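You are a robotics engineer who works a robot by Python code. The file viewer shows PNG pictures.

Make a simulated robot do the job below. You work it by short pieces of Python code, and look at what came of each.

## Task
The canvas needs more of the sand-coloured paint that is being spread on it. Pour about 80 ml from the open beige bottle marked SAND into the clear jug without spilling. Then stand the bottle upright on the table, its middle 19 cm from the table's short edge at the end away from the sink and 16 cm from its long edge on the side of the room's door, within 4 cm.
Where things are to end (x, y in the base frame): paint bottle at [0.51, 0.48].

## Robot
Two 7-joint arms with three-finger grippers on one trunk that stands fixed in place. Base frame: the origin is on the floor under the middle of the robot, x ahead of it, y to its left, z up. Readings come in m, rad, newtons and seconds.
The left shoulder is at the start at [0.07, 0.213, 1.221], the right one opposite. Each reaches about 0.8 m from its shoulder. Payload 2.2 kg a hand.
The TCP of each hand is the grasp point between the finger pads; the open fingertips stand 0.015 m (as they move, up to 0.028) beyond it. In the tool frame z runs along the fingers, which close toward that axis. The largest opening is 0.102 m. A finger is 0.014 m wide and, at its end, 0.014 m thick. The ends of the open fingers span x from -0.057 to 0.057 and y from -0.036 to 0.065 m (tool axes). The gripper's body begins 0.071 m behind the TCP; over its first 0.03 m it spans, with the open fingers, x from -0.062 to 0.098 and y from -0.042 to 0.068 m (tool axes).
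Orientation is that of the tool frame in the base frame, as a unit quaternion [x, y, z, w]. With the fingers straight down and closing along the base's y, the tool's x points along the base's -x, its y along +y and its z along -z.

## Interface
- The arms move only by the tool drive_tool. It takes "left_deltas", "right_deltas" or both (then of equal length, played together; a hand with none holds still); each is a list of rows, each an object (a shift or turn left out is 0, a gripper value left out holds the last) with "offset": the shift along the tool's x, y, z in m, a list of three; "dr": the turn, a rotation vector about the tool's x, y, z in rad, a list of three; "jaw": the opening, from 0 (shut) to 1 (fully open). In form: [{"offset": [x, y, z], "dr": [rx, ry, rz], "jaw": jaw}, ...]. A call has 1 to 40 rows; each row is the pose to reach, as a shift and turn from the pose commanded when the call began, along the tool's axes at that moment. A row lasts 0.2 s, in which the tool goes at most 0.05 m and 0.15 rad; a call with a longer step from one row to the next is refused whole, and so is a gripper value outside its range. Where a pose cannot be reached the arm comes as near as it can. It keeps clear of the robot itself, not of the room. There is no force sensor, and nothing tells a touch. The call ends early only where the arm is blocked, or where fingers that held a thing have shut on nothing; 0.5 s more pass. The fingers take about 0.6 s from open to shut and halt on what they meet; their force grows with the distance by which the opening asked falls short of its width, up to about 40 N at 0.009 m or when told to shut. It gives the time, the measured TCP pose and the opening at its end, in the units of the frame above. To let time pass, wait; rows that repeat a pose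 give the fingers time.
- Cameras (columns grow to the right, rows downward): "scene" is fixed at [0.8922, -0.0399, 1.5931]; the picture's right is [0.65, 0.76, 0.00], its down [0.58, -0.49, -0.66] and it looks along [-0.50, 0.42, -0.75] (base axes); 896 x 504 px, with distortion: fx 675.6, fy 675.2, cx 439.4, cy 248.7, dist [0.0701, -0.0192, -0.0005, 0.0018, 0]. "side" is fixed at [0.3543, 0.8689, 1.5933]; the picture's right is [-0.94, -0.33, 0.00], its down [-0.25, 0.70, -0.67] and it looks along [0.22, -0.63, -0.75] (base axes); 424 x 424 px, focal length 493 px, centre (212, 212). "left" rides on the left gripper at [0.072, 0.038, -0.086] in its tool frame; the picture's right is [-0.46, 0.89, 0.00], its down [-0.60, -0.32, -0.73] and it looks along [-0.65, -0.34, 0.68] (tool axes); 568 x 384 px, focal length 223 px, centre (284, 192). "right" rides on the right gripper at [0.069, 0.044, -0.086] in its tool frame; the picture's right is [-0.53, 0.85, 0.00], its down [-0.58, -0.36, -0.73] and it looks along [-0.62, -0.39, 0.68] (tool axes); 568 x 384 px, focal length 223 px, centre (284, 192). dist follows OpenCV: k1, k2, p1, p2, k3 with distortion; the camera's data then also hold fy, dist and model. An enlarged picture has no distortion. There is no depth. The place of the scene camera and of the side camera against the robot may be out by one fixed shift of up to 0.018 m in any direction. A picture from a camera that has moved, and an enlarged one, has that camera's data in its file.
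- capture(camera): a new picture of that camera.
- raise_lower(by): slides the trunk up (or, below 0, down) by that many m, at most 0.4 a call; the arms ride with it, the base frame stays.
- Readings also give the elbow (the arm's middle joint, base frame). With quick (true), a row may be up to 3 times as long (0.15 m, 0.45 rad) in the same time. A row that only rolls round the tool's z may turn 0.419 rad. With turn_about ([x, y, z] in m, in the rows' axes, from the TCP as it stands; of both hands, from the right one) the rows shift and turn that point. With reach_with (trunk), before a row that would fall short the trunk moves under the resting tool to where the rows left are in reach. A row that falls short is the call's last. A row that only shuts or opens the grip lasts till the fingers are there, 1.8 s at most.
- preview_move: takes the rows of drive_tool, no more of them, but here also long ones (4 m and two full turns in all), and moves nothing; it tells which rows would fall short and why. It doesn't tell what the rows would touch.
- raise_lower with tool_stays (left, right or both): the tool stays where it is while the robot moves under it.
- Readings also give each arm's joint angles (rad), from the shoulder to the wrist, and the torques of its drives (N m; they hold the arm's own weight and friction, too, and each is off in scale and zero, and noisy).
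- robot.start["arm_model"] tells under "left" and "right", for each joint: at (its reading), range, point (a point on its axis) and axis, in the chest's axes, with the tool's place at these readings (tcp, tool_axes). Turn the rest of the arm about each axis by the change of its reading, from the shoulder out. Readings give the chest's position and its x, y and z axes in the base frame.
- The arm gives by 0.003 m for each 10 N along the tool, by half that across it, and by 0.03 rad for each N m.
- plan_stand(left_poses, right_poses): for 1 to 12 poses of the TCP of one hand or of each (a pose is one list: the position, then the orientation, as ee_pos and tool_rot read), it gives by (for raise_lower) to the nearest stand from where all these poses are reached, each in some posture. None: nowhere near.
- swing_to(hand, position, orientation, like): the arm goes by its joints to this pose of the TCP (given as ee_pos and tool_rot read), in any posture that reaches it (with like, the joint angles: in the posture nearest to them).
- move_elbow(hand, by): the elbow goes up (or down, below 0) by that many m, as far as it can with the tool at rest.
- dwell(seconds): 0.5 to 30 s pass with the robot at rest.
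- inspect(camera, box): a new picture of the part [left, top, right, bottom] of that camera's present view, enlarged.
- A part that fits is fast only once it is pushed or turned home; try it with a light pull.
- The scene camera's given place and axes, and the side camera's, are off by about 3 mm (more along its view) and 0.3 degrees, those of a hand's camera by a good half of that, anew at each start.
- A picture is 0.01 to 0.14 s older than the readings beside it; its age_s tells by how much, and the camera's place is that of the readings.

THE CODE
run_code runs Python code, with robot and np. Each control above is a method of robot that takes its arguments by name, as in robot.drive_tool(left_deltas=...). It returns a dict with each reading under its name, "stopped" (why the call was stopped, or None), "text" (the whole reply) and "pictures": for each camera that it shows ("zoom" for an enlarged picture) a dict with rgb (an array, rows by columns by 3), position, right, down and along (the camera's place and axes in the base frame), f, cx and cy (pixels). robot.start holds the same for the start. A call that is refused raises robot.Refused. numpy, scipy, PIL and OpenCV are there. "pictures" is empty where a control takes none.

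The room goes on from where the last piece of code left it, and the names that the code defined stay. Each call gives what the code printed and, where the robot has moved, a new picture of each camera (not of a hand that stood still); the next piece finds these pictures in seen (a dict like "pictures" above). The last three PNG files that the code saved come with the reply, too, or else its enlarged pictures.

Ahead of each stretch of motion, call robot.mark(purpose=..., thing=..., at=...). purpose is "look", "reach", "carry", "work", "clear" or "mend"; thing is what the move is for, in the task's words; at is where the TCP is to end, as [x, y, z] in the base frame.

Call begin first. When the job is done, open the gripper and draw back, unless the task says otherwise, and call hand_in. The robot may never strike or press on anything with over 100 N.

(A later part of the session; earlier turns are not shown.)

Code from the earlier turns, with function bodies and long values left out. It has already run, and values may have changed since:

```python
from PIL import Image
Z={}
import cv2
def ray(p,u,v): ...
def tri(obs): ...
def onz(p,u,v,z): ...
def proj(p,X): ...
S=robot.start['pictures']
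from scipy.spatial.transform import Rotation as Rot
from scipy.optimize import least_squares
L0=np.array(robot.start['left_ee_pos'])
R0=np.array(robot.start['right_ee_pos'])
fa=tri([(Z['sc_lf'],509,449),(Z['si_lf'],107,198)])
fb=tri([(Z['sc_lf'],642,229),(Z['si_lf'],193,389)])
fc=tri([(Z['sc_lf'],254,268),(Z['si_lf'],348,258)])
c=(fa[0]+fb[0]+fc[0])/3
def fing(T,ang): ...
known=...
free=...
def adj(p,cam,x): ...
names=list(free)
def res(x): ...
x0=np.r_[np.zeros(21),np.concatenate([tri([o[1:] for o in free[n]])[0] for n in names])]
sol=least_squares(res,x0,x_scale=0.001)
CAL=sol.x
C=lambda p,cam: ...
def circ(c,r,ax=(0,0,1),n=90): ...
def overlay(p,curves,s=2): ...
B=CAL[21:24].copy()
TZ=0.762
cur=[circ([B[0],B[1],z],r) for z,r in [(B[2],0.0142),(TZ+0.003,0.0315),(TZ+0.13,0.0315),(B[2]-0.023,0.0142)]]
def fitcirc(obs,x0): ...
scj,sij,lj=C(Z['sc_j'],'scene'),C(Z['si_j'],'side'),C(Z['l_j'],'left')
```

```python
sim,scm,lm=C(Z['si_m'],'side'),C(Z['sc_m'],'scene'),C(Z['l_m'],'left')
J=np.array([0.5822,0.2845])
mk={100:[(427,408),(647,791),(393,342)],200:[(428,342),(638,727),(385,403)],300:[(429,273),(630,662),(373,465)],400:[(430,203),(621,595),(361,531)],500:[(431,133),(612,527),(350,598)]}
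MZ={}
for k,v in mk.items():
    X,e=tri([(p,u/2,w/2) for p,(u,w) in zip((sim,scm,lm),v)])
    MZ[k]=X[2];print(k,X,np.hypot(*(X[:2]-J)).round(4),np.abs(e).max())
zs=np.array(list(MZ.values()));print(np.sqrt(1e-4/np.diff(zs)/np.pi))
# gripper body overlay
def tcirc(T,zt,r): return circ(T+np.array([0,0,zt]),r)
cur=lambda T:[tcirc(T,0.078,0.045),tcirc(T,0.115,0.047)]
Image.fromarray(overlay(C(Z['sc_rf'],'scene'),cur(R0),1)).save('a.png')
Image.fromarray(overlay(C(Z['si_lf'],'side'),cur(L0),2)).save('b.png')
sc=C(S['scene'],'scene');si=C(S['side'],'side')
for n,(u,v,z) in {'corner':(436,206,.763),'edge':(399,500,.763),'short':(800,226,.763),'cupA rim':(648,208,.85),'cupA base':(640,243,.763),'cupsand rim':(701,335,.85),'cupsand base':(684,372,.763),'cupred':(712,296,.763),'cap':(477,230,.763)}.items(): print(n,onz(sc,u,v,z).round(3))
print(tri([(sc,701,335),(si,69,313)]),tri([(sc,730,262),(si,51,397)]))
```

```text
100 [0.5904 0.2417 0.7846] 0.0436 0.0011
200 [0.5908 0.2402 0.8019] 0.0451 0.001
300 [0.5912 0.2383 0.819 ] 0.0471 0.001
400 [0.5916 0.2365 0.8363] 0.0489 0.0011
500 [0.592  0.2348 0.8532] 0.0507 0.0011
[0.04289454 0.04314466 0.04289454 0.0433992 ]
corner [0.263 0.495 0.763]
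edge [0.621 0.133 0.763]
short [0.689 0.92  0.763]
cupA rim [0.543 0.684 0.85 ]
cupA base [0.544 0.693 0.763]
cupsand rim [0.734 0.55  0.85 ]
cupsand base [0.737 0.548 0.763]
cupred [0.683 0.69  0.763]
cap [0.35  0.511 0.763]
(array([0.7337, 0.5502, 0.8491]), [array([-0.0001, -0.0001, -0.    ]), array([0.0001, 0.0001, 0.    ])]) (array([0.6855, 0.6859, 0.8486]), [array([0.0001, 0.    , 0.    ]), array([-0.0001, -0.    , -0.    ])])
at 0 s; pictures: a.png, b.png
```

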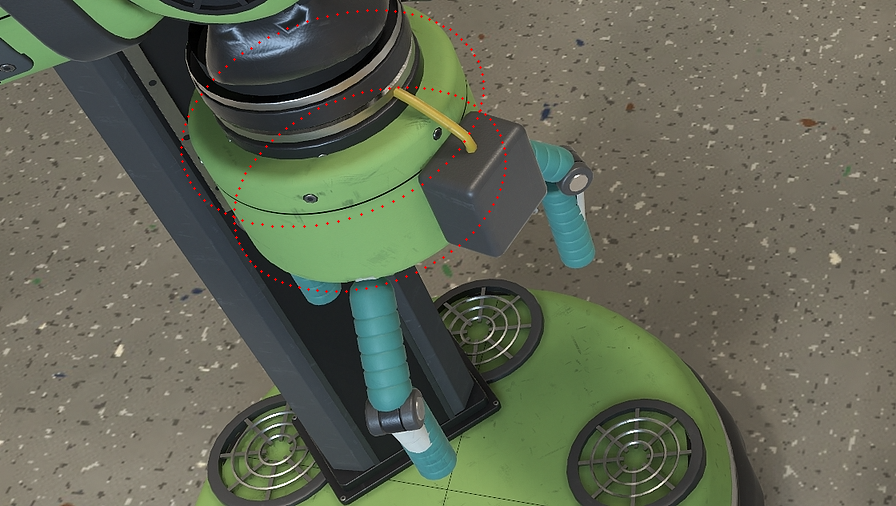

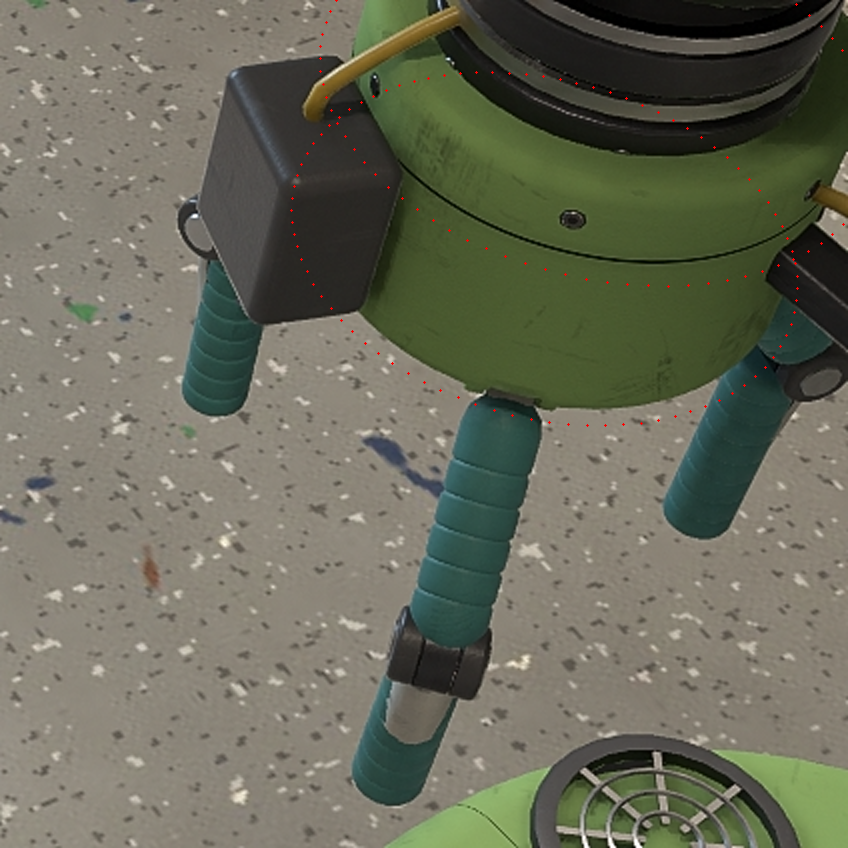

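```python
AM=robot.start['arm_model']['left']
q0=np.array(AM['at']);RNG=np.array(AM['range']);PT=np.array(AM['point']);AX=np.array(AM['axis']);AX/=np.linalg.norm(AX,axis=1)[:,None]
CH=np.array(robot.start['chest position'])
def fk(q,dz=0):
    Rm=np.eye(3);t=np.zeros(3);P=[]
    for i in range(7):
        P.append(Rm@PT[i]+t)
        Ri=Rot.from_rotvec(AX[i]*(q[i]-q0[i])).as_matrix()
        t=t+Rm@(PT[i]-Ri@PT[i]);Rm=Rm@Ri
    off=CH+np.array([0,0,dz])
    return Rm@np.array(AM['tcp'])+t+off,Rm@np.array(AM['tool_axes']).T,np.array(P)+off
def ik(p,Rm,qs,dz=0):
    def f(q):
        a,b,_=fk(q,dz);return np.r_[(a-p)*10,Rot.from_matrix(b@Rm.T).as_rotvec()*2,(q-qs)*0.02,(q-RNG.mean(1))/np.ptp(RNG,axis=1)*0.01]
    s=least_squares(f,np.clip(qs,RNG[:,0]+.011,RNG[:,1]-.011),bounds=(RNG[:,0]+.01,RNG[:,1]-.01));return s.x,np.abs(s.fun[:6]).max()
UP=np.array([0,0,1.])
def grasp(az,pitch,phi,h=0.080,depth=0.005,side=0.0137):
    az,pitch,ph=np.radians([az,pitch,phi])
    a=np.array([np.cos(az),np.sin(az),0]);z=a*np.cos(pitch)-UP*np.sin(pitch);u=a*np.sin(pitch)+UP*np.cos(pitch);r=np.cross(z,u)
    x=u*np.cos(ph)-r*np.sin(ph);y=np.cross(z,x)
    sgn=1 if phi%120==0 else -1
    return np.array([B[0],B[1],TZ+h])+a*depth-sgn*side*r,np.stack([x,y,z],1),a,r
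Rs=Rot.from_quat(robot.start['left_tool_rot']).as_matrix()
def slerp(Ra,Rb,s): return Rot.from_rotvec(Rot.from_matrix(Rb@Ra.T).as_rotvec()*s).as_matrix()@Ra
for dz in (0,-0.15):
  for phi in (60,120):
    pg,Rg,a,r=grasp(36,10,phi)
    pp=pg-0.07*Rg[:,2];q=q0.copy()
    for s in np.linspace(0,1,12): q,e=ik(L0+np.array([0,0,dz])*(1-s)+(pp-L0)*s,slerp(Rs,Rg,s),q,dz)
    print(dz,phi,'rot',np.degrees(Rot.from_matrix(Rg@Rs.T).magnitude()).round(),'pre',q.round(2),round(e,3),fk(q,dz)[2][3].round(2))
    q,e=ik(pg,Rg,q,dz);print('  grasp',q.round(2),round(e,3))
    lip=np.array([B[0],B[1],B[2]])+0.013*r
    for s in np.linspace(0,1,10):
        Rt=Rot.from_rotvec(a*np.radians(95)*s).as_matrix()
        lt=lip+(np.array([J[0],J[1],0.91])-0.01*r-lip)*s
        q,e=ik(lt+Rt@(pg-lip),Rt@Rg,q,dz)
    print('  pour',q.round(2),round(e,3),fk(q,dz)[2][3].round(2))
```

```text
0 60 rot 111.0 pre [ 0.06  1.06 -1.02  1.9  -0.8  -1.45  0.  ] 0.0 [0.1  0.46 1.05]
  grasp [ 0.18  1.01 -0.99  1.67 -0.76 -1.25  0.03] 0.0
  pour [ 0.54  0.82 -1.25  1.69 -0.71 -1.7  -1.81] 0.0 [0.19 0.41 1.03]
0 120 rot 83.0 pre [ 0.14  1.15 -1.18  1.91 -0.77 -1.49  1.17] 0.0 [0.1  0.48 1.08]
  grasp [ 0.25  1.11 -1.14  1.68 -0.73 -1.28  1.2 ] 0.0
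  pour [ 0.64  0.87 -1.33  1.78 -0.64 -1.76 -0.79] 0.0 [0.2  0.43 1.05]
-0.15 60 rot 111.0 pre [-1.13  2.3   0.04  2.39 -0.08 -1.87  0.64] 0.0 [0.27 0.44 1.13]
  grasp [-1.11  2.29  0.05  2.15 -0.07 -1.61  0.63] 0.0
  pour [-1.14  2.56  0.36  2.12  0.35 -1.91 -1.09] 0.008 [0.32 0.37 1.15]
-0.15 120 rot 83.0 pre [-0.03  1.5  -0.79  2.4  -0.51 -1.57  0.98] 0.0 [0.09 0.51 1.03]
  grasp [ 0.07  1.43 -0.74  2.16 -0.44 -1.34  0.95] 0.0
  pour [ 0.69  0.99 -1.    2.15 -0.52 -1.81 -1.21] 0.0 [0.2  0.45 0.94]
at 0 s; pictures: none, as the robot has not moved
```

```python
CMD=[L0.copy(),Rs.copy()]
def rows(path,jaws=None):
    p0,R_0=CMD;out=[]
    for i,(p,Rm) in enumerate(path):
        d={'offset':(R_0.T@(p-p0)).tolist(),'dr':Rot.from_matrix(R_0.T@Rm).as_rotvec().tolist()}
        if jaws is not None and jaws[i] is not None:d['jaw']=float(jaws[i])
        out.append(d)
    return out
def go(path,jaws=None,verbose=True,**kw):
    global LAST
    LAST=robot.drive_tool(left_deltas=rows(path,jaws),**kw)
    CMD[0],CMD[1]=path[-1][0].copy(),path[-1][1].copy()
    e=np.array(LAST['left_ee_pos'])-CMD[0];er=Rot.from_matrix(Rot.from_quat(LAST['left_tool_rot']).as_matrix()@CMD[1].T).as_rotvec()
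    if verbose or LAST['stopped']:print('t',LAST['t'],'stopped',LAST['stopped'],'err',e.round(4),er.round(3),'w',LAST['left_width'],'q',LAST['left_joint angles'],'tau',LAST['left_joint torques'])
    return LAST
ss=lambda s:np.clip(s,0,1)**2*(3-2*np.clip(s,0,1))
def handpts(rf=0.058):
    P=[]
    for an in np.radians([90,210,330]):
        d=np.array([np.cos(an),np.sin(an),0])
        for z in np.linspace(-0.028,0.012,6):P.append(np.r_[d*rf+[0,0,z],0.0075])
        P.append(np.r_[d*(rf+.008)+[0,0,-0.033],0.011])
        for s in np.linspace(0,1,5):P.append(np.r_[d*((rf+.008)*(1-s)+0.03*s)+[0,0,-0.033-0.04*s],0.008])
    for z in(-0.11,-0.15,-0.213):P.append([0,0,z,0.052])
    P.append([0.078,0.041,-0.092,0.025]);P.append([-0.043,0.033,-0.10,0.025])
    return np.array(P)
def clear(p,Rm,c,rad=0.032,top=0.95,rf=0.058):
    H=handpts(rf);W=H[:,:3]@Rm.T+p
    dr=np.hypot(W[:,0]-c[0],W[:,1]-c[1])-rad;dz=W[:,2]-top
    d=np.where((dr>0)&(dz>0),np.hypot(dr,dz),np.maximum(dr,dz))-H[:,3]
    return d.min().round(4),(W[:,2]-H[:,3]-TZ).min().round(4)
pg,Rg,a,r=grasp(36,10,120,h=0.079,depth=0.005,side=0.0140)
pp=pg-0.075*Rg[:,2]
def bez(P,s):
    P=[np.array(x,float) for x in P]
    while len(P)>1:P=[P[i]*(1-s)+P[i+1]*s for i in range(len(P)-1)]
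    return P[0]
N=17
path=[(bez([L0,L0+[0.01,-0.02,-0.09],pp-0.05*Rg[:,2]+[0,0,0.015],pp],ss(i/N)),slerp(Rs,Rg,ss(i/(N-1)))) for i in range(1,N+1)]
for p,Rm in path:print(p.round(3),clear(p,Rm,B))
print(pg,clear(pg,Rg,B),clear(pg,Rg,[0.352,0.509],0.016,0.782))
print(robot.preview_move(left_deltas=rows(path+[(pp+(pg-pp)*s,Rg) for s in(.5,1)]))['text'])
```

```text
[0.315 0.441 1.11 ] (np.float64(0.161), np.float64(0.3279))
[0.316 0.439 1.102] (np.float64(0.1546), np.float64(0.3176))
[0.318 0.437 1.09 ] (np.float64(0.1443), np.float64(0.3012))
[0.321 0.434 1.072] (np.float64(0.1306), np.float64(0.2793))
[0.324 0.43  1.051] (np.float64(0.1143), np.float64(0.2528))
[0.329 0.427 1.026] (np.float64(0.0968), np.float64(0.2228))
[0.335 0.424 1.   ] (np.float64(0.0805), np.float64(0.191))
[0.342 0.421 0.972] (np.float64(0.0687), np.float64(0.1591))
[0.35  0.42  0.945] (np.float64(0.0638), np.float64(0.1288))
[0.359 0.42  0.921] (np.float64(0.0588), np.float64(0.1018))
[0.367 0.421 0.9  ] (np.float64(0.0514), np.float64(0.0791))
[0.375 0.424 0.883] (np.float64(0.0446), np.float64(0.0615))
[0.383 0.427 0.871] (np.float64(0.0385), np.float64(0.0489))
[0.39  0.43  0.862] (np.float64(0.0333), np.float64(0.0408))
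[0.395 0.433 0.857] (np.float64(0.0292), np.float64(0.0343))
[0.398 0.436 0.855] (np.float64(0.0263), np.float64(0.0312))
[0.4   0.436 0.854] (np.float64(0.0252), np.float64(0.0305))
[0.45929925 0.47980077 0.841     ] (np.float64(0.0035), np.float64(0.0174)) (np.float64(0.034), np.float64(0.0174))
left hand would fall short: row 7, 8, 9, 10, 11, 12 (row 7: joint 4 at its end (1 is at the shoulder); short by 0.009 m and 0.052 rad; another posture of the arm reaches the last pose; with reach_with the robot looks for a place from which the rows are in reach)
at 0 s; pictures: scene, side
```

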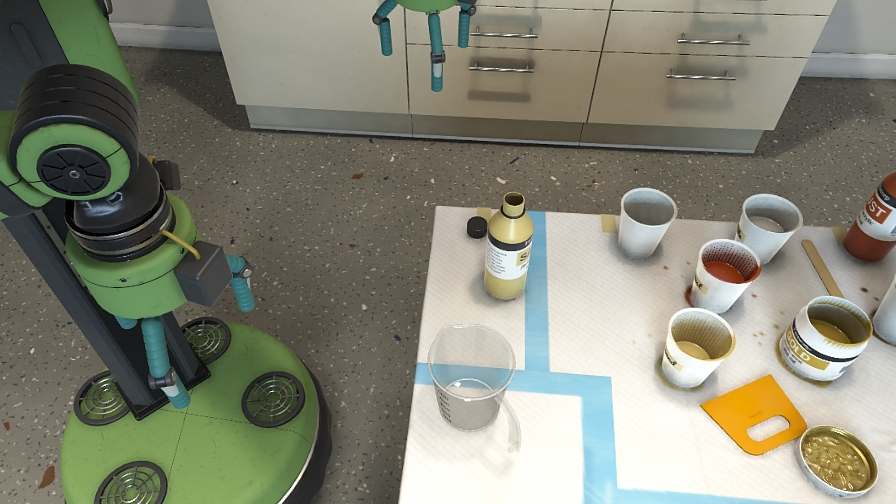

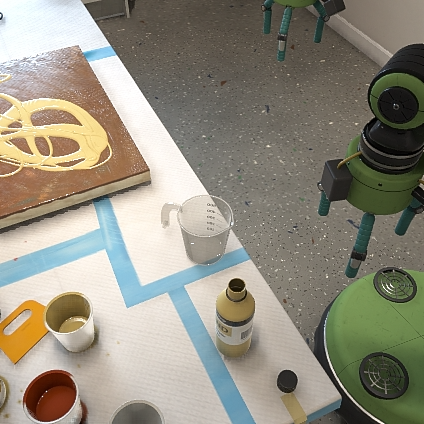

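```python
def mkpath(N,c1,c2,lag):
    return [(bez([L0,L0+np.array(c1),pp+np.array(c2),pp],ss(i/N)),slerp(Rs,Rg,ss((i-lag)/(N-lag)))) for i in range(1,N+1)]
for c1,c2,lag in [([0.04,0,-0.10],[-0.025,-0.015,0.03],3),([0.05,0.01,-0.10],[-0.02,-0.01,0.03],5)]:
    path=mkpath(20,c1,c2,lag);q=q0.copy()
    for p,Rm in path:
        q,e=ik(p,Rm,q);P=fk(q)[2]
        print(p.round(3),*clear(p,Rm,B),q.round(2),round(e,3),np.linalg.norm(P[5]-P[1]).round(3),P[3].round(2))
    print(robot.preview_move(left_deltas=rows(path+[(pp+(pg-pp)*s,Rg) for s in(.5,1)]))['text'])
```

```text
[0.316 0.442 1.111] 0.1609 0.3293 [ 0.49  1.99 -0.41  2.05  1.95 -1.5   0.28] 0.0 0.351 [0.04 0.49 1.33]
[0.318 0.442 1.105] 0.1543 0.323 [ 0.48  1.98 -0.42  2.05  1.93 -1.49  0.28] 0.0 0.351 [0.04 0.49 1.33]
[0.322 0.441 1.094] 0.144 0.313 [ 0.47  1.95 -0.42  2.05  1.91 -1.48  0.29] 0.0 0.351 [0.05 0.5  1.32]
[0.327 0.441 1.081] 0.1305 0.2987 [ 0.45  1.93 -0.44  2.06  1.86 -1.45  0.31] 0.0 0.348 [0.05 0.5  1.32]
[0.332 0.44  1.064] 0.1146 0.2801 [ 0.44  1.91 -0.47  2.09  1.79 -1.4   0.34] 0.0 0.34 [0.06 0.5  1.31]
[0.338 0.439 1.045] 0.0971 0.2577 [ 0.43  1.9  -0.51  2.14  1.68 -1.33  0.4 ] 0.0 0.329 [0.06 0.5  1.31]
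[0.345 0.438 1.024] 0.0791 0.2325 [ 0.41  1.88 -0.55  2.2   1.53 -1.25  0.48] 0.0 0.314 [0.06 0.5  1.3 ]
[0.351 0.437 1.002] 0.0621 0.2055 [ 0.38  1.85 -0.6   2.27  1.34 -1.2   0.58] 0.0 0.298 [0.07 0.51 1.29]
[0.357 0.435 0.98 ] 0.0488 0.1778 [ 0.34  1.8  -0.66  2.33  1.09 -1.18  0.71] 0.0 0.284 [0.07 0.51 1.28]
[0.363 0.433 0.957] 0.0425 0.1507 [ 0.3   1.73 -0.72  2.37  0.82 -1.2   0.84] 0.0 0.273 [0.08 0.51 1.26]
[0.369 0.432 0.936] 0.0412 0.1251 [ 0.24  1.65 -0.78  2.38  0.54 -1.26  0.93] 0.0 0.27 [0.09 0.51 1.23]
[0.374 0.431 0.917] 0.0402 0.102 [ 0.19  1.55 -0.84  2.37  0.27 -1.32  0.99] 0.0 0.273 [0.09 0.51 1.2 ]
[0.379 0.431 0.9  ] 0.0391 0.0822 [ 0.14  1.46 -0.89  2.32  0.02 -1.38  1.03] 0.0 0.284 [0.1  0.51 1.17]
[0.384 0.431 0.886] 0.035 0.0661 [ 0.1   1.38 -0.94  2.26 -0.2  -1.42  1.04] 0.0 0.3 [0.1  0.5  1.14]
[0.388 0.432 0.875] 0.0317 0.0537 [ 0.07  1.3  -0.98  2.18 -0.38 -1.44  1.06] 0.0 0.319 [0.09 0.5  1.12]
[0.392 0.433 0.866] 0.0292 0.0448 [ 0.05  1.24 -1.01  2.11 -0.53 -1.45  1.08] 0.0 0.338 [0.09 0.49 1.1 ]
[0.395 0.434 0.861] 0.0274 0.0389 [ 0.04  1.2  -1.04  2.03 -0.65 -1.46  1.1 ] 0.0 0.355 [0.09 0.48 1.09]
[0.397 0.435 0.857] 0.0261 0.0352 [ 0.04  1.16 -1.05  1.97 -0.74 -1.46  1.12] 0.0 0.368 [0.09 0.48 1.08]
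[0.399 0.436 0.855] 0.0254 0.0316 [ 0.04  1.14 -1.06  1.93 -0.79 -1.47  1.13] 0.0 0.377 [0.09 0.48 1.07]
[0.4   0.436 0.854] 0.0252 0.0305 [ 0.03  1.13 -1.06  1.92 -0.81 -1.47  1.13] 0.0 0.38 [0.09 0.47 1.07]
every row is in reach
[0.316 0.442 1.111] 0.1608 0.3293 [ 0.49  1.99 -0.41  2.05  1.95 -1.5   0.28] 0.0 0.352 [0.04 0.49 1.33]
[0.319 0.442 1.105] 0.1538 0.323 [ 0.48  1.98 -0.42  2.04  1.93 -1.49  0.28] 0.0 0.352 [0.04 0.49 1.33]
[0.324 0.443 1.094] 0.1429 0.313 [ 0.46  1.95 -0.42  2.04  1.9  -1.48  0.29] 0.0 0.353 [0.05 0.5  1.32]
[0.329 0.444 1.081] 0.1286 0.2995 [ 0.44  1.92 -0.42  2.03  1.87 -1.47  0.3 ] 0.0 0.355 [0.06 0.5  1.31]
[0.336 0.444 1.064] 0.1114 0.283 [ 0.4   1.87 -0.42  2.02  1.82 -1.45  0.32] 0.0 0.357 [0.06 0.5  1.3 ]
[0.343 0.444 1.045] 0.0925 0.2629 [ 0.38  1.83 -0.43  2.03  1.76 -1.42  0.34] 0.0 0.356 [0.07 0.51 1.29]
[0.35  0.443 1.024] 0.073 0.2392 [ 0.35  1.81 -0.46  2.06  1.66 -1.36  0.38] 0.0 0.348 [0.07 0.51 1.28]
[0.356 0.442 1.002] 0.0545 0.2129 [ 0.33  1.78 -0.5   2.11  1.52 -1.29  0.44] 0.0 0.336 [0.08 0.51 1.28]
[0.363 0.441 0.98 ] 0.0398 0.1851 [ 0.3   1.76 -0.55  2.17  1.33 -1.22  0.54] 0.0 0.321 [0.08 0.51 1.27]
[0.369 0.439 0.957] 0.0334 0.1572 [ 0.26  1.72 -0.6   2.24  1.09 -1.19  0.67] 0.0 0.306 [0.09 0.51 1.25]
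[0.374 0.437 0.936] 0.0326 0.1305 [ 0.22  1.66 -0.66  2.28  0.81 -1.2   0.8 ] 0.0 0.294 [0.09 0.51 1.23]
[0.379 0.436 0.917] 0.0325 0.1061 [ 0.16  1.58 -0.72  2.31  0.51 -1.25  0.9 ] 0.0 0.288 [0.09 0.51 1.21]
[0.383 0.435 0.9  ] 0.0329 0.085 [ 0.11  1.49 -0.77  2.3   0.23 -1.31  0.96] 0.0 0.29 [0.1  0.51 1.18]
[0.387 0.434 0.886] 0.0324 0.0677 [ 0.06  1.4  -0.83  2.26 -0.04 -1.36  1.  ] 0.0 0.3 [0.09 0.51 1.15]
[0.39  0.434 0.875] 0.0294 0.0544 [ 0.03  1.32 -0.88  2.2  -0.27 -1.4   1.02] 0.0 0.315 [0.09 0.5  1.13]
[0.393 0.434 0.866] 0.0274 0.045 [ 0.    1.25 -0.92  2.12 -0.47 -1.42  1.05] 0.0 0.333 [0.09 0.49 1.1 ]
[0.396 0.435 0.861] 0.0262 0.0388 [-0.01  1.19 -0.95  2.05 -0.62 -1.43  1.07] 0.0 0.351 [0.09 0.48 1.09]
[0.398 0.436 0.857] 0.0255 0.0352 [-0.02  1.15 -0.97  1.98 -0.73 -1.44  1.09] 0.0 0.366 [0.08 0.48 1.08]
[0.399 0.436 0.855] 0.0253 0.0318 [-0.02  1.13 -0.98  1.94 -0.8  -1.44  1.11] 0.0 0.376 [0.08 0.47 1.07]
[0.4   0.436 0.854] 0.0252 0.0305 [-0.02  1.12 -0.99  1.92 -0.83 -1.44  1.11] 0.0 0.38 [0.08 0.47 1.07]
every row is in reach
at 0 s; pictures: scene, side
```

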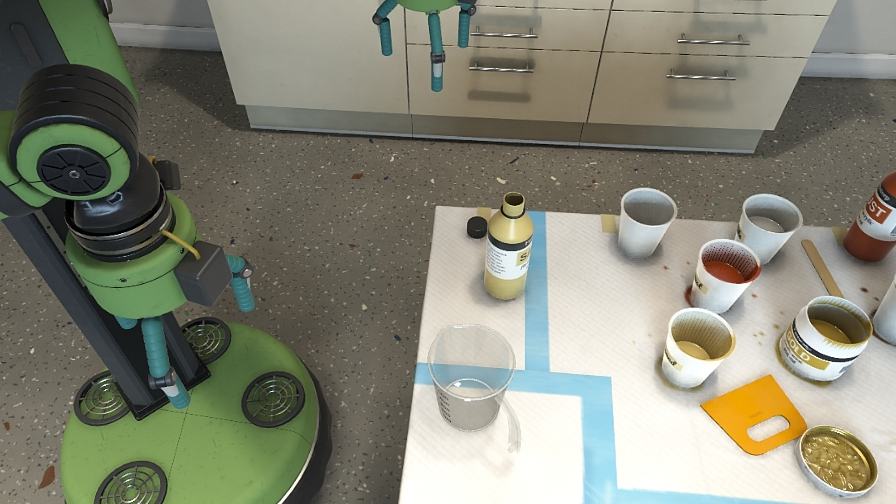

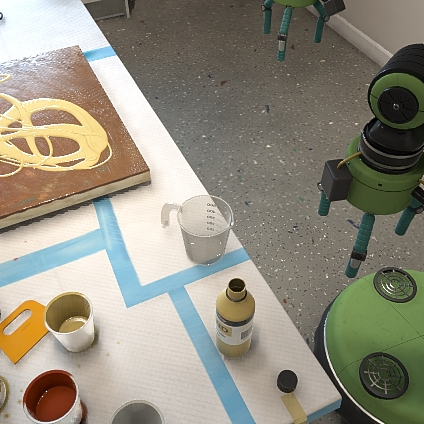

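```python
path=mkpath(20,[0.04,0,-0.10],[-0.025,-0.015,0.03],3)
robot.mark(purpose='reach',thing='beige bottle marked SAND',at=pg.tolist())
go(path,[1.0]*len(path))
PIC=LAST['pictures'];print(PIC.keys(),LAST['chest position'],LAST['left_elbow'])
cur=[circ([B[0],B[1],z],rr) for z,rr in [(B[2],0.0141),(TZ+0.003,0.032),(TZ+0.132,0.032)]]
Image.fromarray(overlay(PIC['left'],cur)).save('a.png')
```

```text
t 4.5 stopped None err [ 0.0004  0.0012 -0.0005] [-0.     0.002  0.002] w 0.0997 q [-0.033, 1.114, -0.965, 1.923, -0.824, -1.44, 1.1] tau [5.41, 7.69, 4.56, 3.14, -1.1, -0.84, -0.02]
dict_keys([]) [0.0006, -0.0011, 1.2214] [0.0838, 0.4723, 1.0647]
Traceback (most recent call last):
  File "code12", line 7, in <module>
    Image.fromarray(overlay(PIC['left'],cur)).save('a.png')
                            ~~~^^^^^^^^
KeyError: 'left'
at 5 s; pictures: scene, left, side
```

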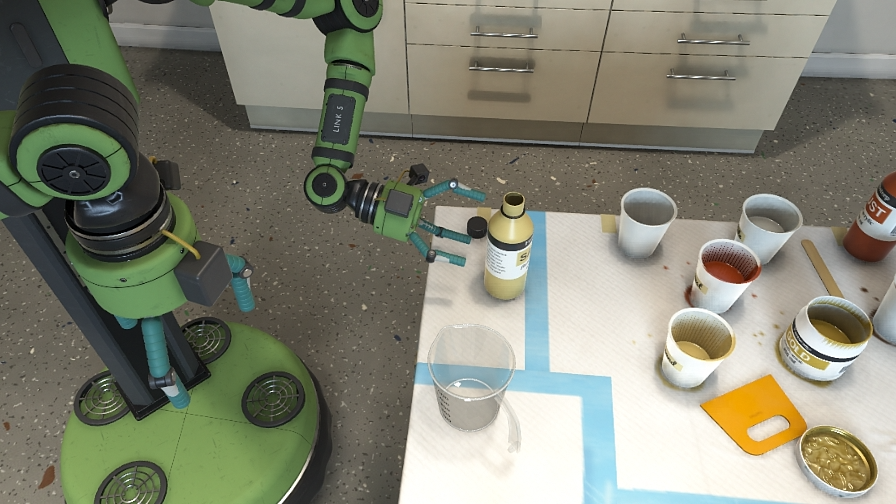

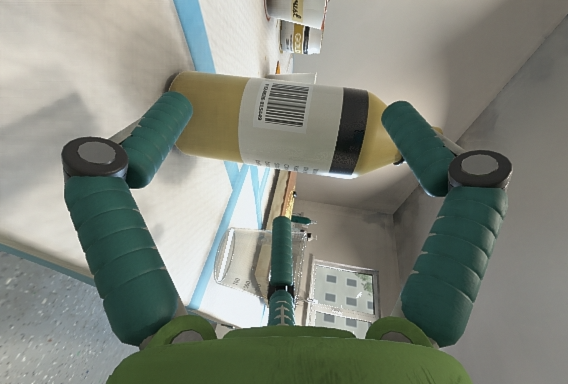

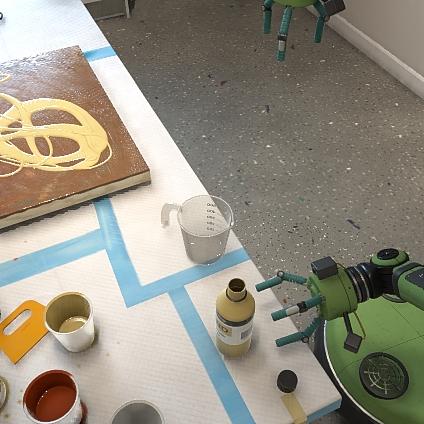

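```python
zl=robot.inspect(camera='left',box=[150,30,460,230])['pictures']['zoom']
cur=[circ([B[0],B[1],z],rr) for z,rr in [(B[2],0.0141),(TZ+0.003,0.032),(TZ+0.06,0.032),(TZ+0.132,0.032),(TZ+0.166,0.0141)]]
Image.fromarray(overlay(zl,cur)).save('a.png')
zs_=robot.inspect(camera='side',box=[205,250,335,380])['pictures']['zoom']
zc=robot.inspect(camera='scene',box=[370,160,570,310])['pictures']['zoom']
def pose(): return np.array(LAST['left_ee_pos']),Rot.from_quat(LAST['left_tool_rot']).as_matrix()
def fcurves(rf=0.0579,zt=0.0145):
    p,Rm=pose();return [circ(p+Rm@np.array([rf*np.cos(t),rf*np.sin(t),zt]),0.007,Rm[:,2],20) for t in np.radians([90,210,330])]
Image.fromarray(overlay(C(zs_,'side'),cur[:2]+fcurves())).save('b.png')
Image.fromarray(overlay(C(zc,'scene'),cur[:2]+fcurves())[:,300:1500]).save('c.png')
```

```text
at 5 s; pictures: a.png, b.png, c.png
```

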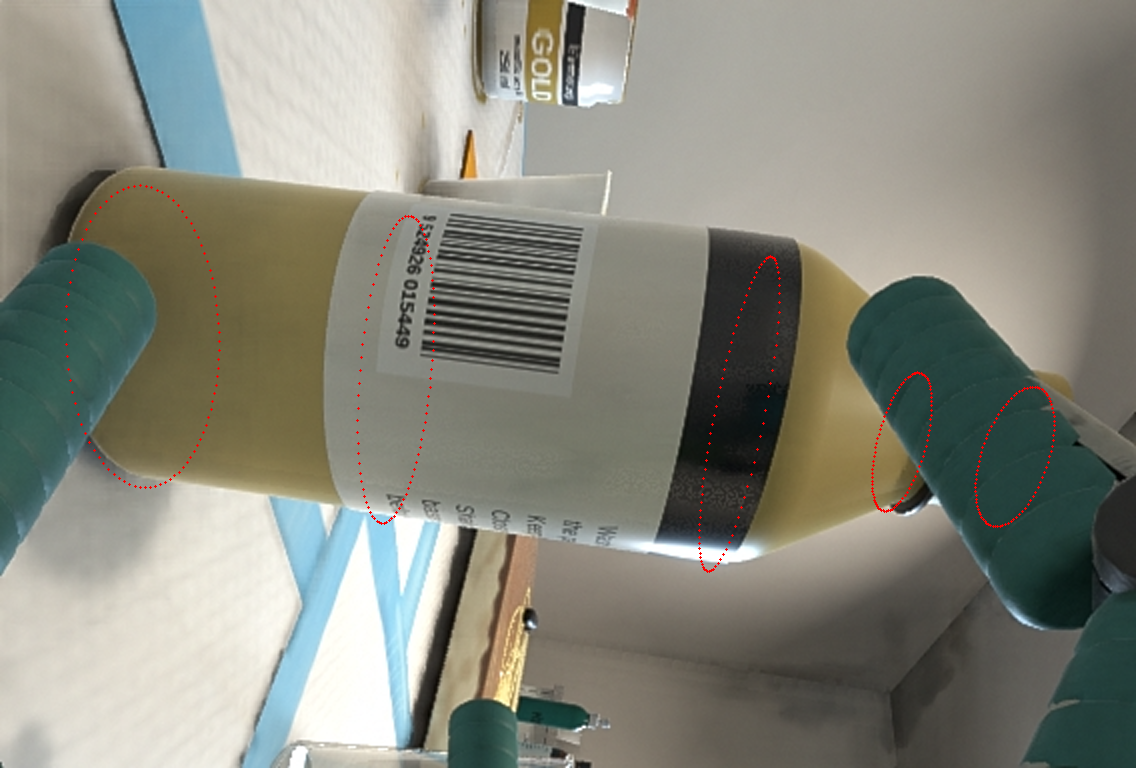

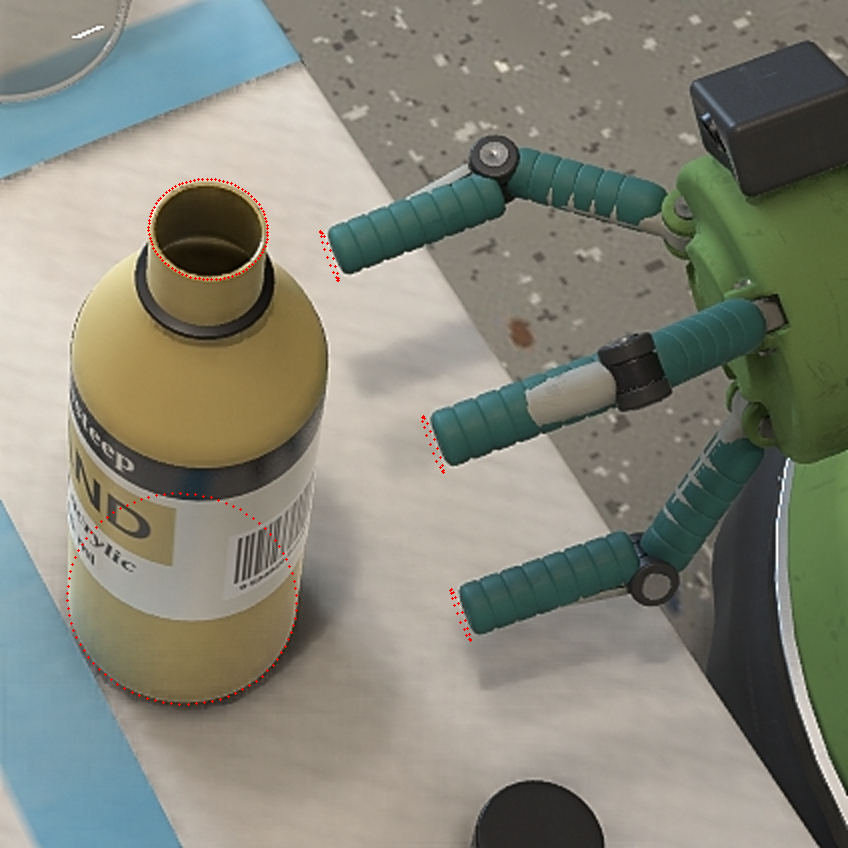

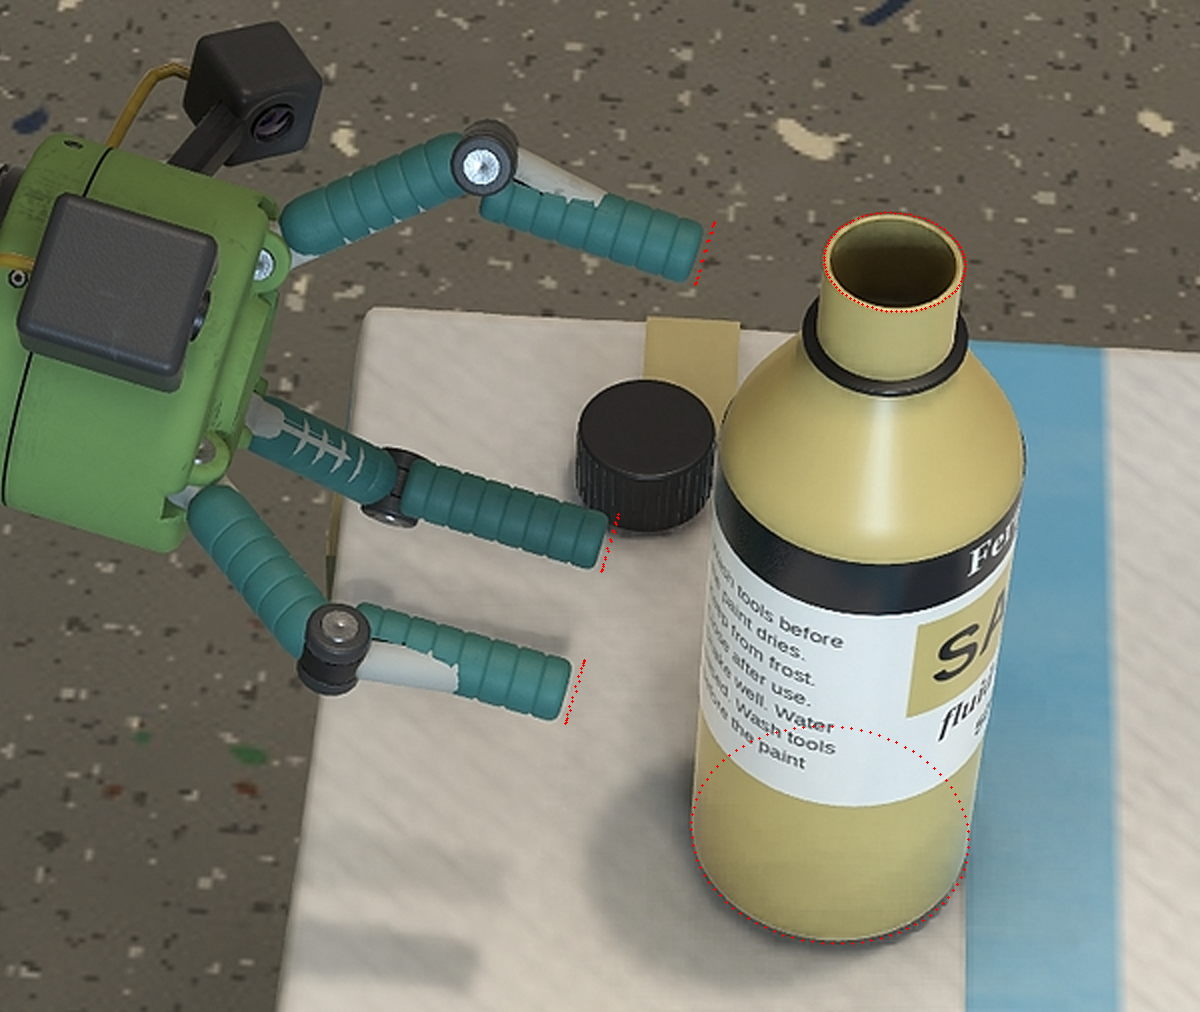

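```python
zl2=robot.inspect(camera='left',box=[130,50,440,260])['pictures']['zoom']
Image.fromarray(overlay(zl2,fcurves(zt=0.0135)+fcurves(zt=-0.01))).save('a.png')
p,Rm=pose()
# silhouette tangents of the bottle in the hand camera
def tang(p_,pts):
    out=[]
    for u,v in pts:
        o,d=ray(p_,u/2,v/2);n=np.array([-d[1],d[0]]);n/=np.linalg.norm(n);out.append((n,n@o[:2]))
    return out
for n,c in tang(zl,[(200,173),(560,213),(750,232),(230,490),(560,535),(690,556)]):print(n.round(3),round(c-n@B[:2],4))
print(a,r)
```

```text
[-0.265  0.964] 0.0355
[-0.265  0.964] 0.0355
[-0.267  0.964] 0.0358
[0.093 0.996] -0.0298
[0.088 0.996] -0.0289
[0.09  0.996] -0.0293
[0.80901699 0.58778525 0.        ] [ 5.87785252e-01 -8.09016994e-01  1.38777878e-17]
at 5 s; pictures: a.png
```

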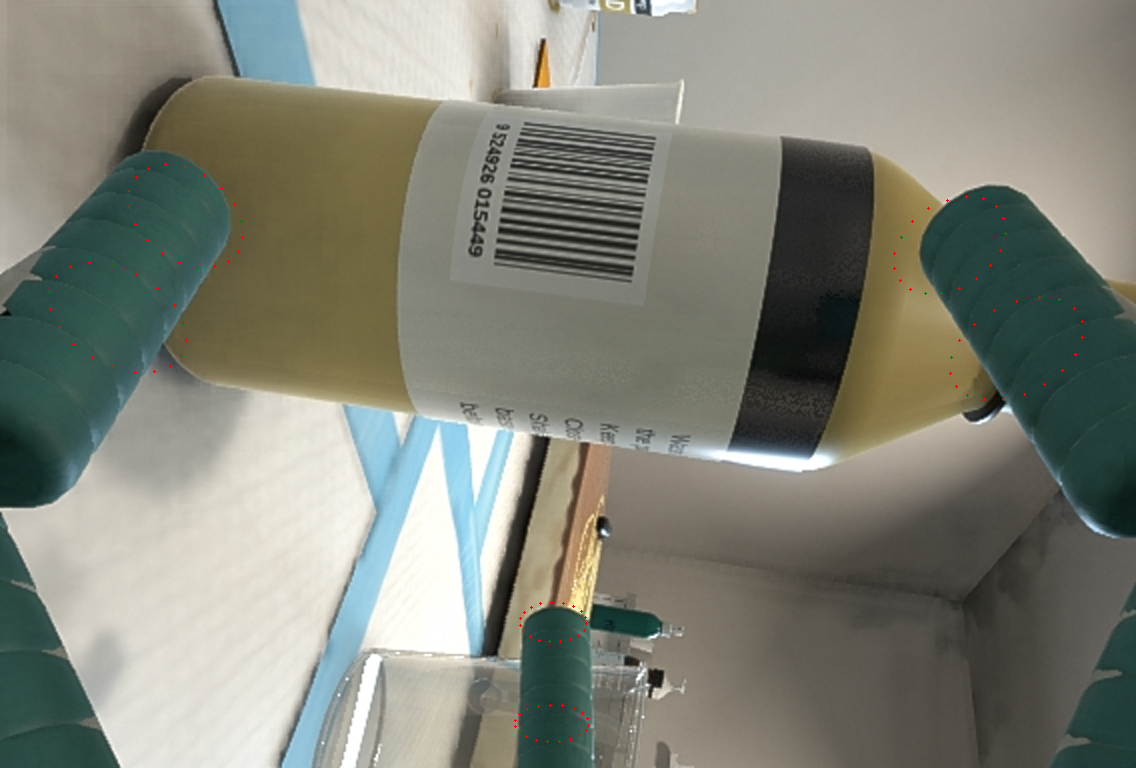

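```python
pg=pg+0.002*a-0.0003*r
N=6
robot.mark(purpose='reach',thing='beige bottle marked SAND',at=pg.tolist())
go([(pp+(pg-pp)*ss(i/N),Rg) for i in range(1,N+1)])
TAU0=np.array(LAST['left_joint torques'])
if LAST['stopped'] is None:
    go([(pg,Rg)]*2,[0.88,0.77])
zl=robot.inspect(camera='left',box=[60,40,520,330])['pictures']['zoom']
zs_=robot.inspect(camera='side',box=[185,255,315,385])['pictures']['zoom']
zc=robot.inspect(camera='scene',box=[400,165,600,315])['pictures']['zoom']
Image.fromarray(overlay(zl,cur)).save('a.png')
Image.fromarray(overlay(C(zs_,'side'),cur[:2])).save('b.png')
Image.fromarray(overlay(C(zc,'scene'),cur[:2])[:,300:1500]).save('c.png')
```

```text
t 6.3 stopped None err [0.0017 0.0003 0.0005] [-0.001 -0.001  0.002] w 0.0997 q [0.096, 1.059, -0.915, 1.669, -0.775, -1.208, 1.117] tau [7.57, 8.8, 5.47, 2.51, -0.88, -0.68, -0.01]
t 7.2 stopped None err [ 0.0018 -0.0002  0.0006] [-0.001 -0.001  0.002] w 0.0854 q [0.096, 1.058, -0.915, 1.67, -0.777, -1.21, 1.117] tau [5.95, 8.15, 5.17, 2.78, -0.84, -0.85, 0.01]
at 7 s; pictures: scene, left, side, a.png, b.png, c.png
```

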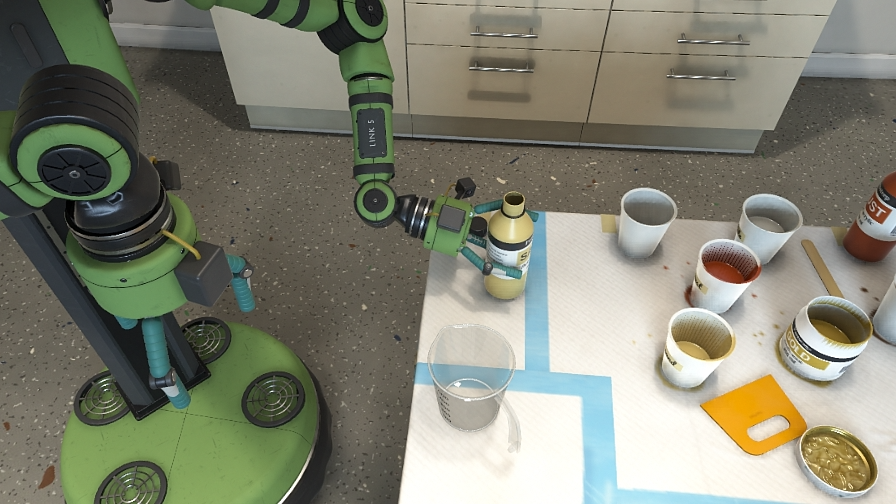

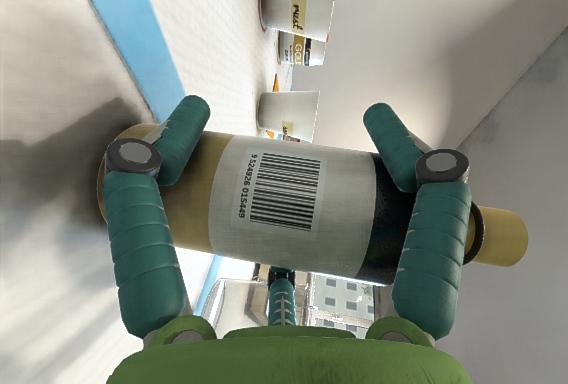

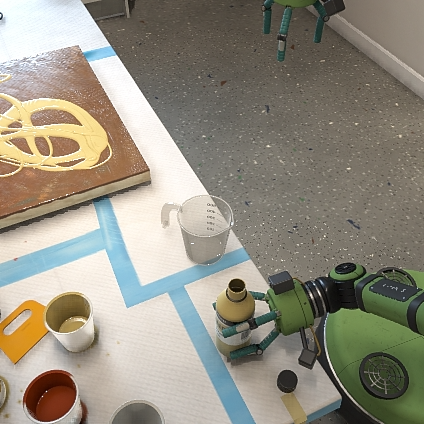

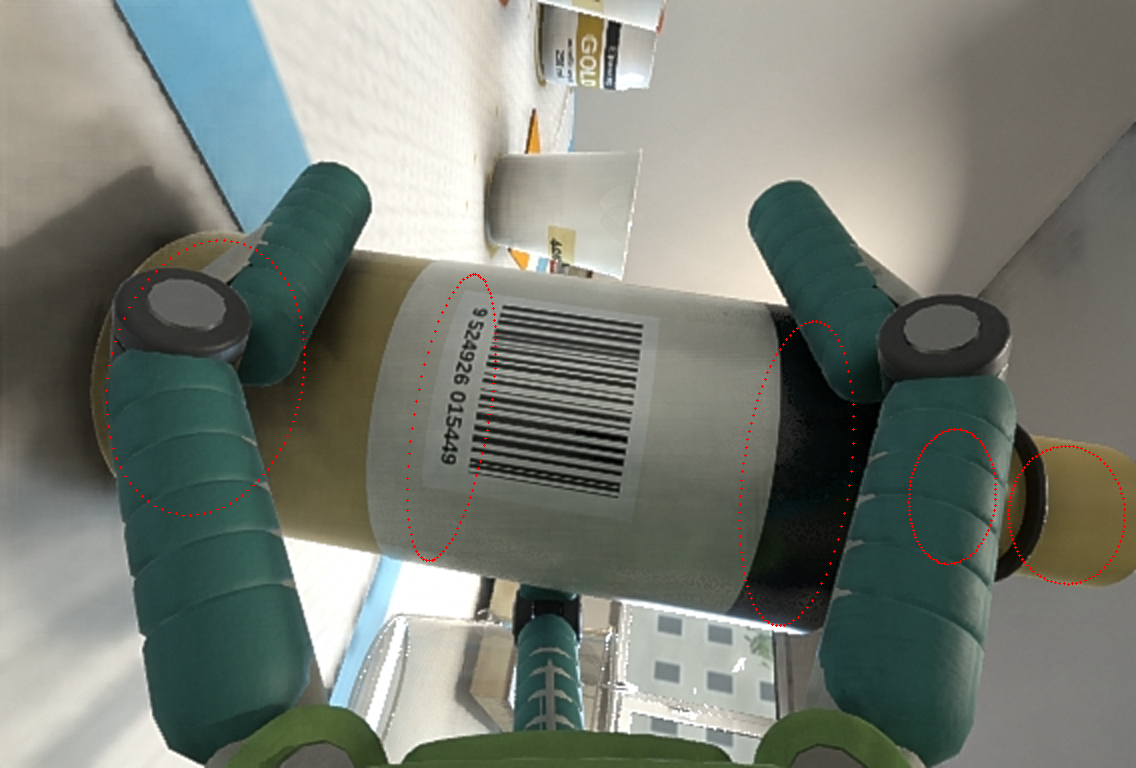

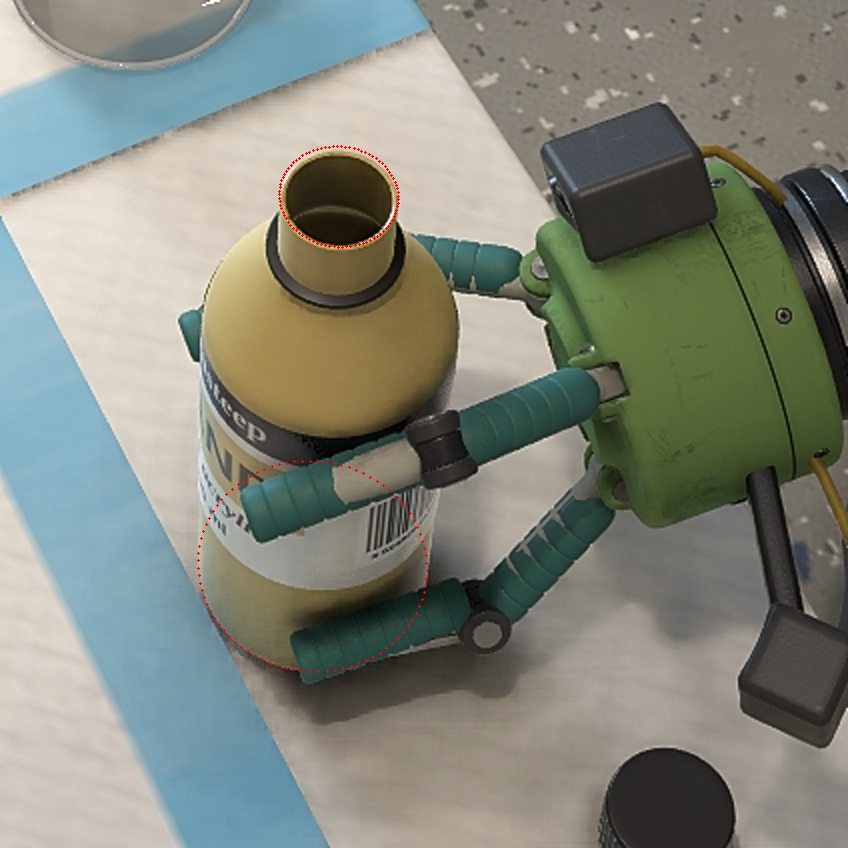

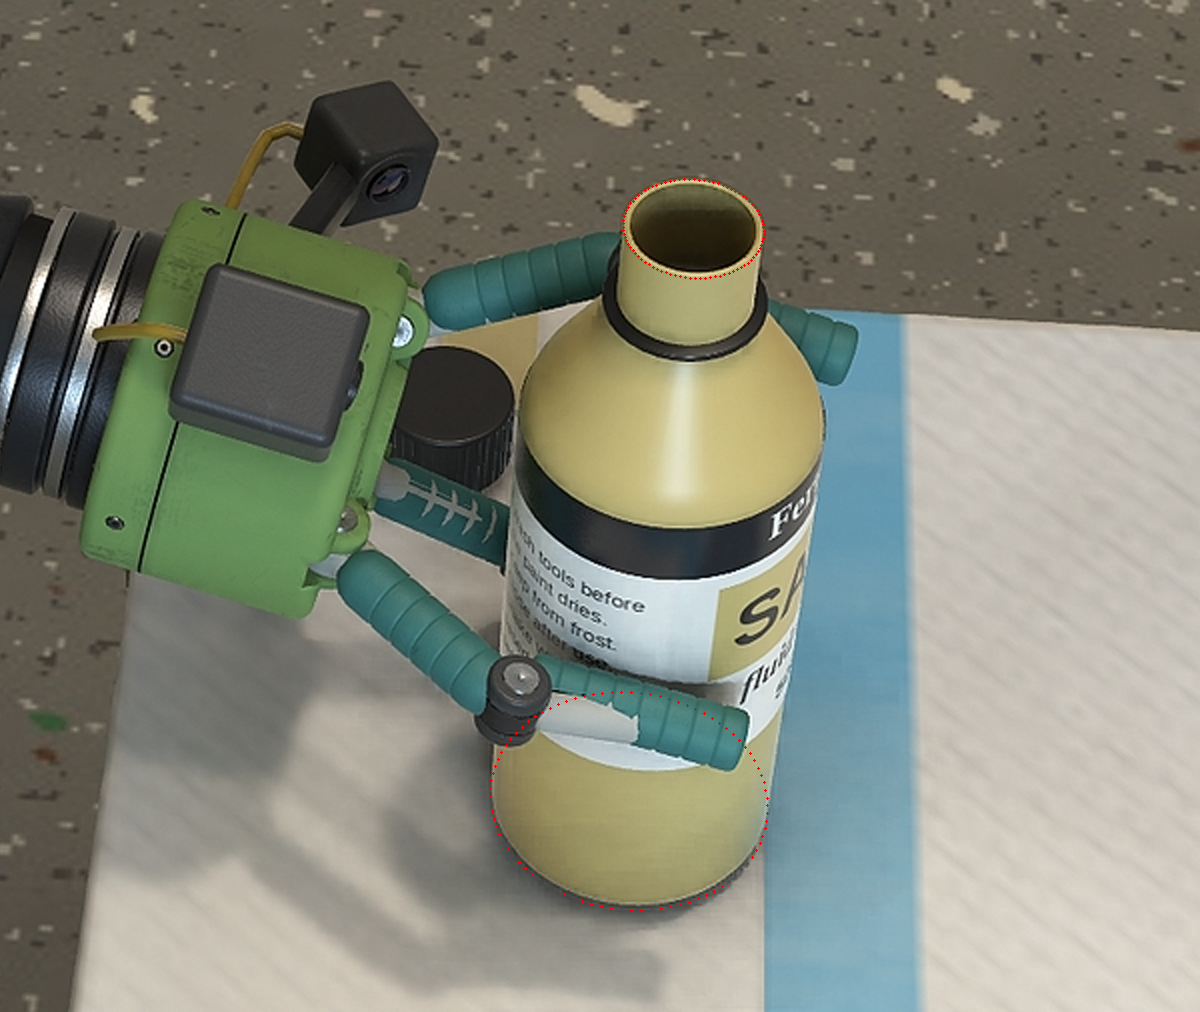

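```python
pG,RG=pose()
LIP_T=RG.T@(np.array([B[0],B[1],B[2]])+0.001*a+0.013*r-pG)   # lip in tool frame
BASE_T=RG.T@(np.array([B[0],B[1],TZ])+0.001*a-pG)
REFL=seen['left']['rgb'].copy()
prof=lambda z:np.interp(z,[0,0.133,0.142,0.166,0.188],[0.031,0.031,0.0285,0.013,0.013])
zz=np.linspace(0.002,0.188,600)
def cap(th,head=0):
    t=np.radians(th);x0=(0.013*np.sin(t)-(0.188-zz)*np.cos(t)-head)/np.sin(t);R_=prof(zz);u=np.clip(x0/R_,-1,1)
    return (R_**2*(np.arccos(u)-u*np.sqrt(1-u*u))).mean()*0.186*1e6
print([(t,round(cap(t))) for t in (30,40,50,55,60,65,70,72,74,76,78,80,82,84,86,88,90,94,98)])
def tilt(th,lip):
    Rm=Rot.from_rotvec(a*np.radians(th)).as_matrix()@Rg;return lip-Rm@LIP_T,Rm
def lipat(th):
    return np.array([J[0],J[1],np.interp(th,[40,50,60,70,80,90,110],[0.965,0.946,0.930,0.918,0.910,0.905,0.90])])-0.018*r
pour=lambda th:tilt(th,lipat(th))
rim=np.r_[circ([J[0],J[1],0.877],0.054),[[J[0]-0.055,J[1]+0.025,0.877]]]
def bclear(p,Rm):
    b=p+Rm@BASE_T;ax=Rm@RG.T@UP;w=rim-b;h=w@ax;rad=np.linalg.norm(w-np.outer(h,ax),axis=1)
    d=np.hypot(h[:,None]-zz[None],rad[:,None]-prof(zz)[None]-0.0012).min()
    return round(d,4),round(b[2]-0.032*np.sqrt(max(0,1-ax[2]**2))-TZ,4)
lip0=pg+Rg@LIP_T
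N=18
carry=[tilt(50*ss((i-4)/(N-4)),bez([lip0,lip0+[0,0,0.09],lipat(50)+[0,0,0.07]-0.03*r,lipat(50)],ss(i/N))) for i in range(1,N+1)]
for i,(p,Rm) in enumerate(carry+[pour(t) for t in range(60,101,10)]):
    l=p+Rm@LIP_T;print(i,np.degrees(Rot.from_matrix(Rm@Rg.T).magnitude()).round(),l.round(3),np.linalg.norm(l[:2]-J).round(3),*bclear(p,Rm),*clear(p,Rm,J,0.06,0.877,0.051))
print(robot.preview_move(left_deltas=rows(carry+[pour(t) for t in range(55,101,5)]))['text'])
```

```text
[(30, 462), (40, 460), (50, 456), (55, 449), (60, 439), (65, 423), (70, 399), (72, 386), (74, 368), (76, 346), (78, 317), (80, 283), (82, 248), (84, 212), (86, 176), (88, 140), (90, 106), (94, 47), (98, 14)]
0 0.0 [0.47  0.456 0.952] 0.205 0.1314 0.0017 0.1012 0.0258
1 0.0 [0.47  0.455 0.959] 0.204 0.1309 0.0082 0.1007 0.0323
2 0.0 [0.471 0.454 0.968] 0.202 0.129 0.0175 0.0988 0.0416
3 0.0 [0.474 0.45  0.978] 0.198 0.1246 0.0281 0.0944 0.0522
4 1.0 [0.478 0.443 0.989] 0.19 0.1181 0.0384 0.0883 0.0634
5 3.0 [0.484 0.433 0.998] 0.178 0.1106 0.0469 0.0814 0.0745
6 6.0 [0.493 0.42  1.004] 0.162 0.1017 0.0532 0.073 0.0847
7 10.0 [0.503 0.404 1.008] 0.143 0.0915 0.0571 0.063 0.0935
8 15.0 [0.514 0.386 1.008] 0.123 0.0802 0.0589 0.0517 0.1005
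9 20.0 [0.526 0.368 1.005] 0.101 0.0682 0.0589 0.0398 0.106
10 25.0 [0.537 0.351 0.998] 0.08 0.0561 0.0577 0.0284 0.11
11 30.0 [0.547 0.336 0.99 ] 0.062 0.0448 0.0559 0.0187 0.1115
12 35.0 [0.556 0.323 0.98 ] 0.047 0.0347 0.0539 0.0121 0.1043
13 40.0 [0.562 0.313 0.97 ] 0.035 0.0262 0.052 0.0089 0.0973
14 44.0 [0.567 0.306 0.961] 0.027 0.0196 0.0505 0.0078 0.091
15 47.0 [0.57  0.302 0.953] 0.022 0.0147 0.0494 0.0079 0.0861
16 49.0 [0.571 0.3   0.948] 0.019 0.0117 0.0488 0.0085 0.0829
17 50.0 [0.572 0.299 0.946] 0.018 0.0106 0.0486 0.0088 0.0817
18 60.0 [0.572 0.299 0.93 ] 0.018 0.0088 0.0576 0.0231 0.0772
19 70.0 [0.572 0.299 0.918] 0.018 0.0088 0.074 0.0273 0.079
20 80.0 [0.572 0.299 0.91 ] 0.018 0.0109 0.0968 0.0273 0.0868
21 90.0 [0.572 0.299 0.905] 0.018 0.0151 0.1243 0.0286 0.0992
22 100.0 [0.572 0.299 0.903] 0.018 0.0207 0.1547 0.031 0.1151
every row is in reach
at 7 s; pictures: scene, side
```

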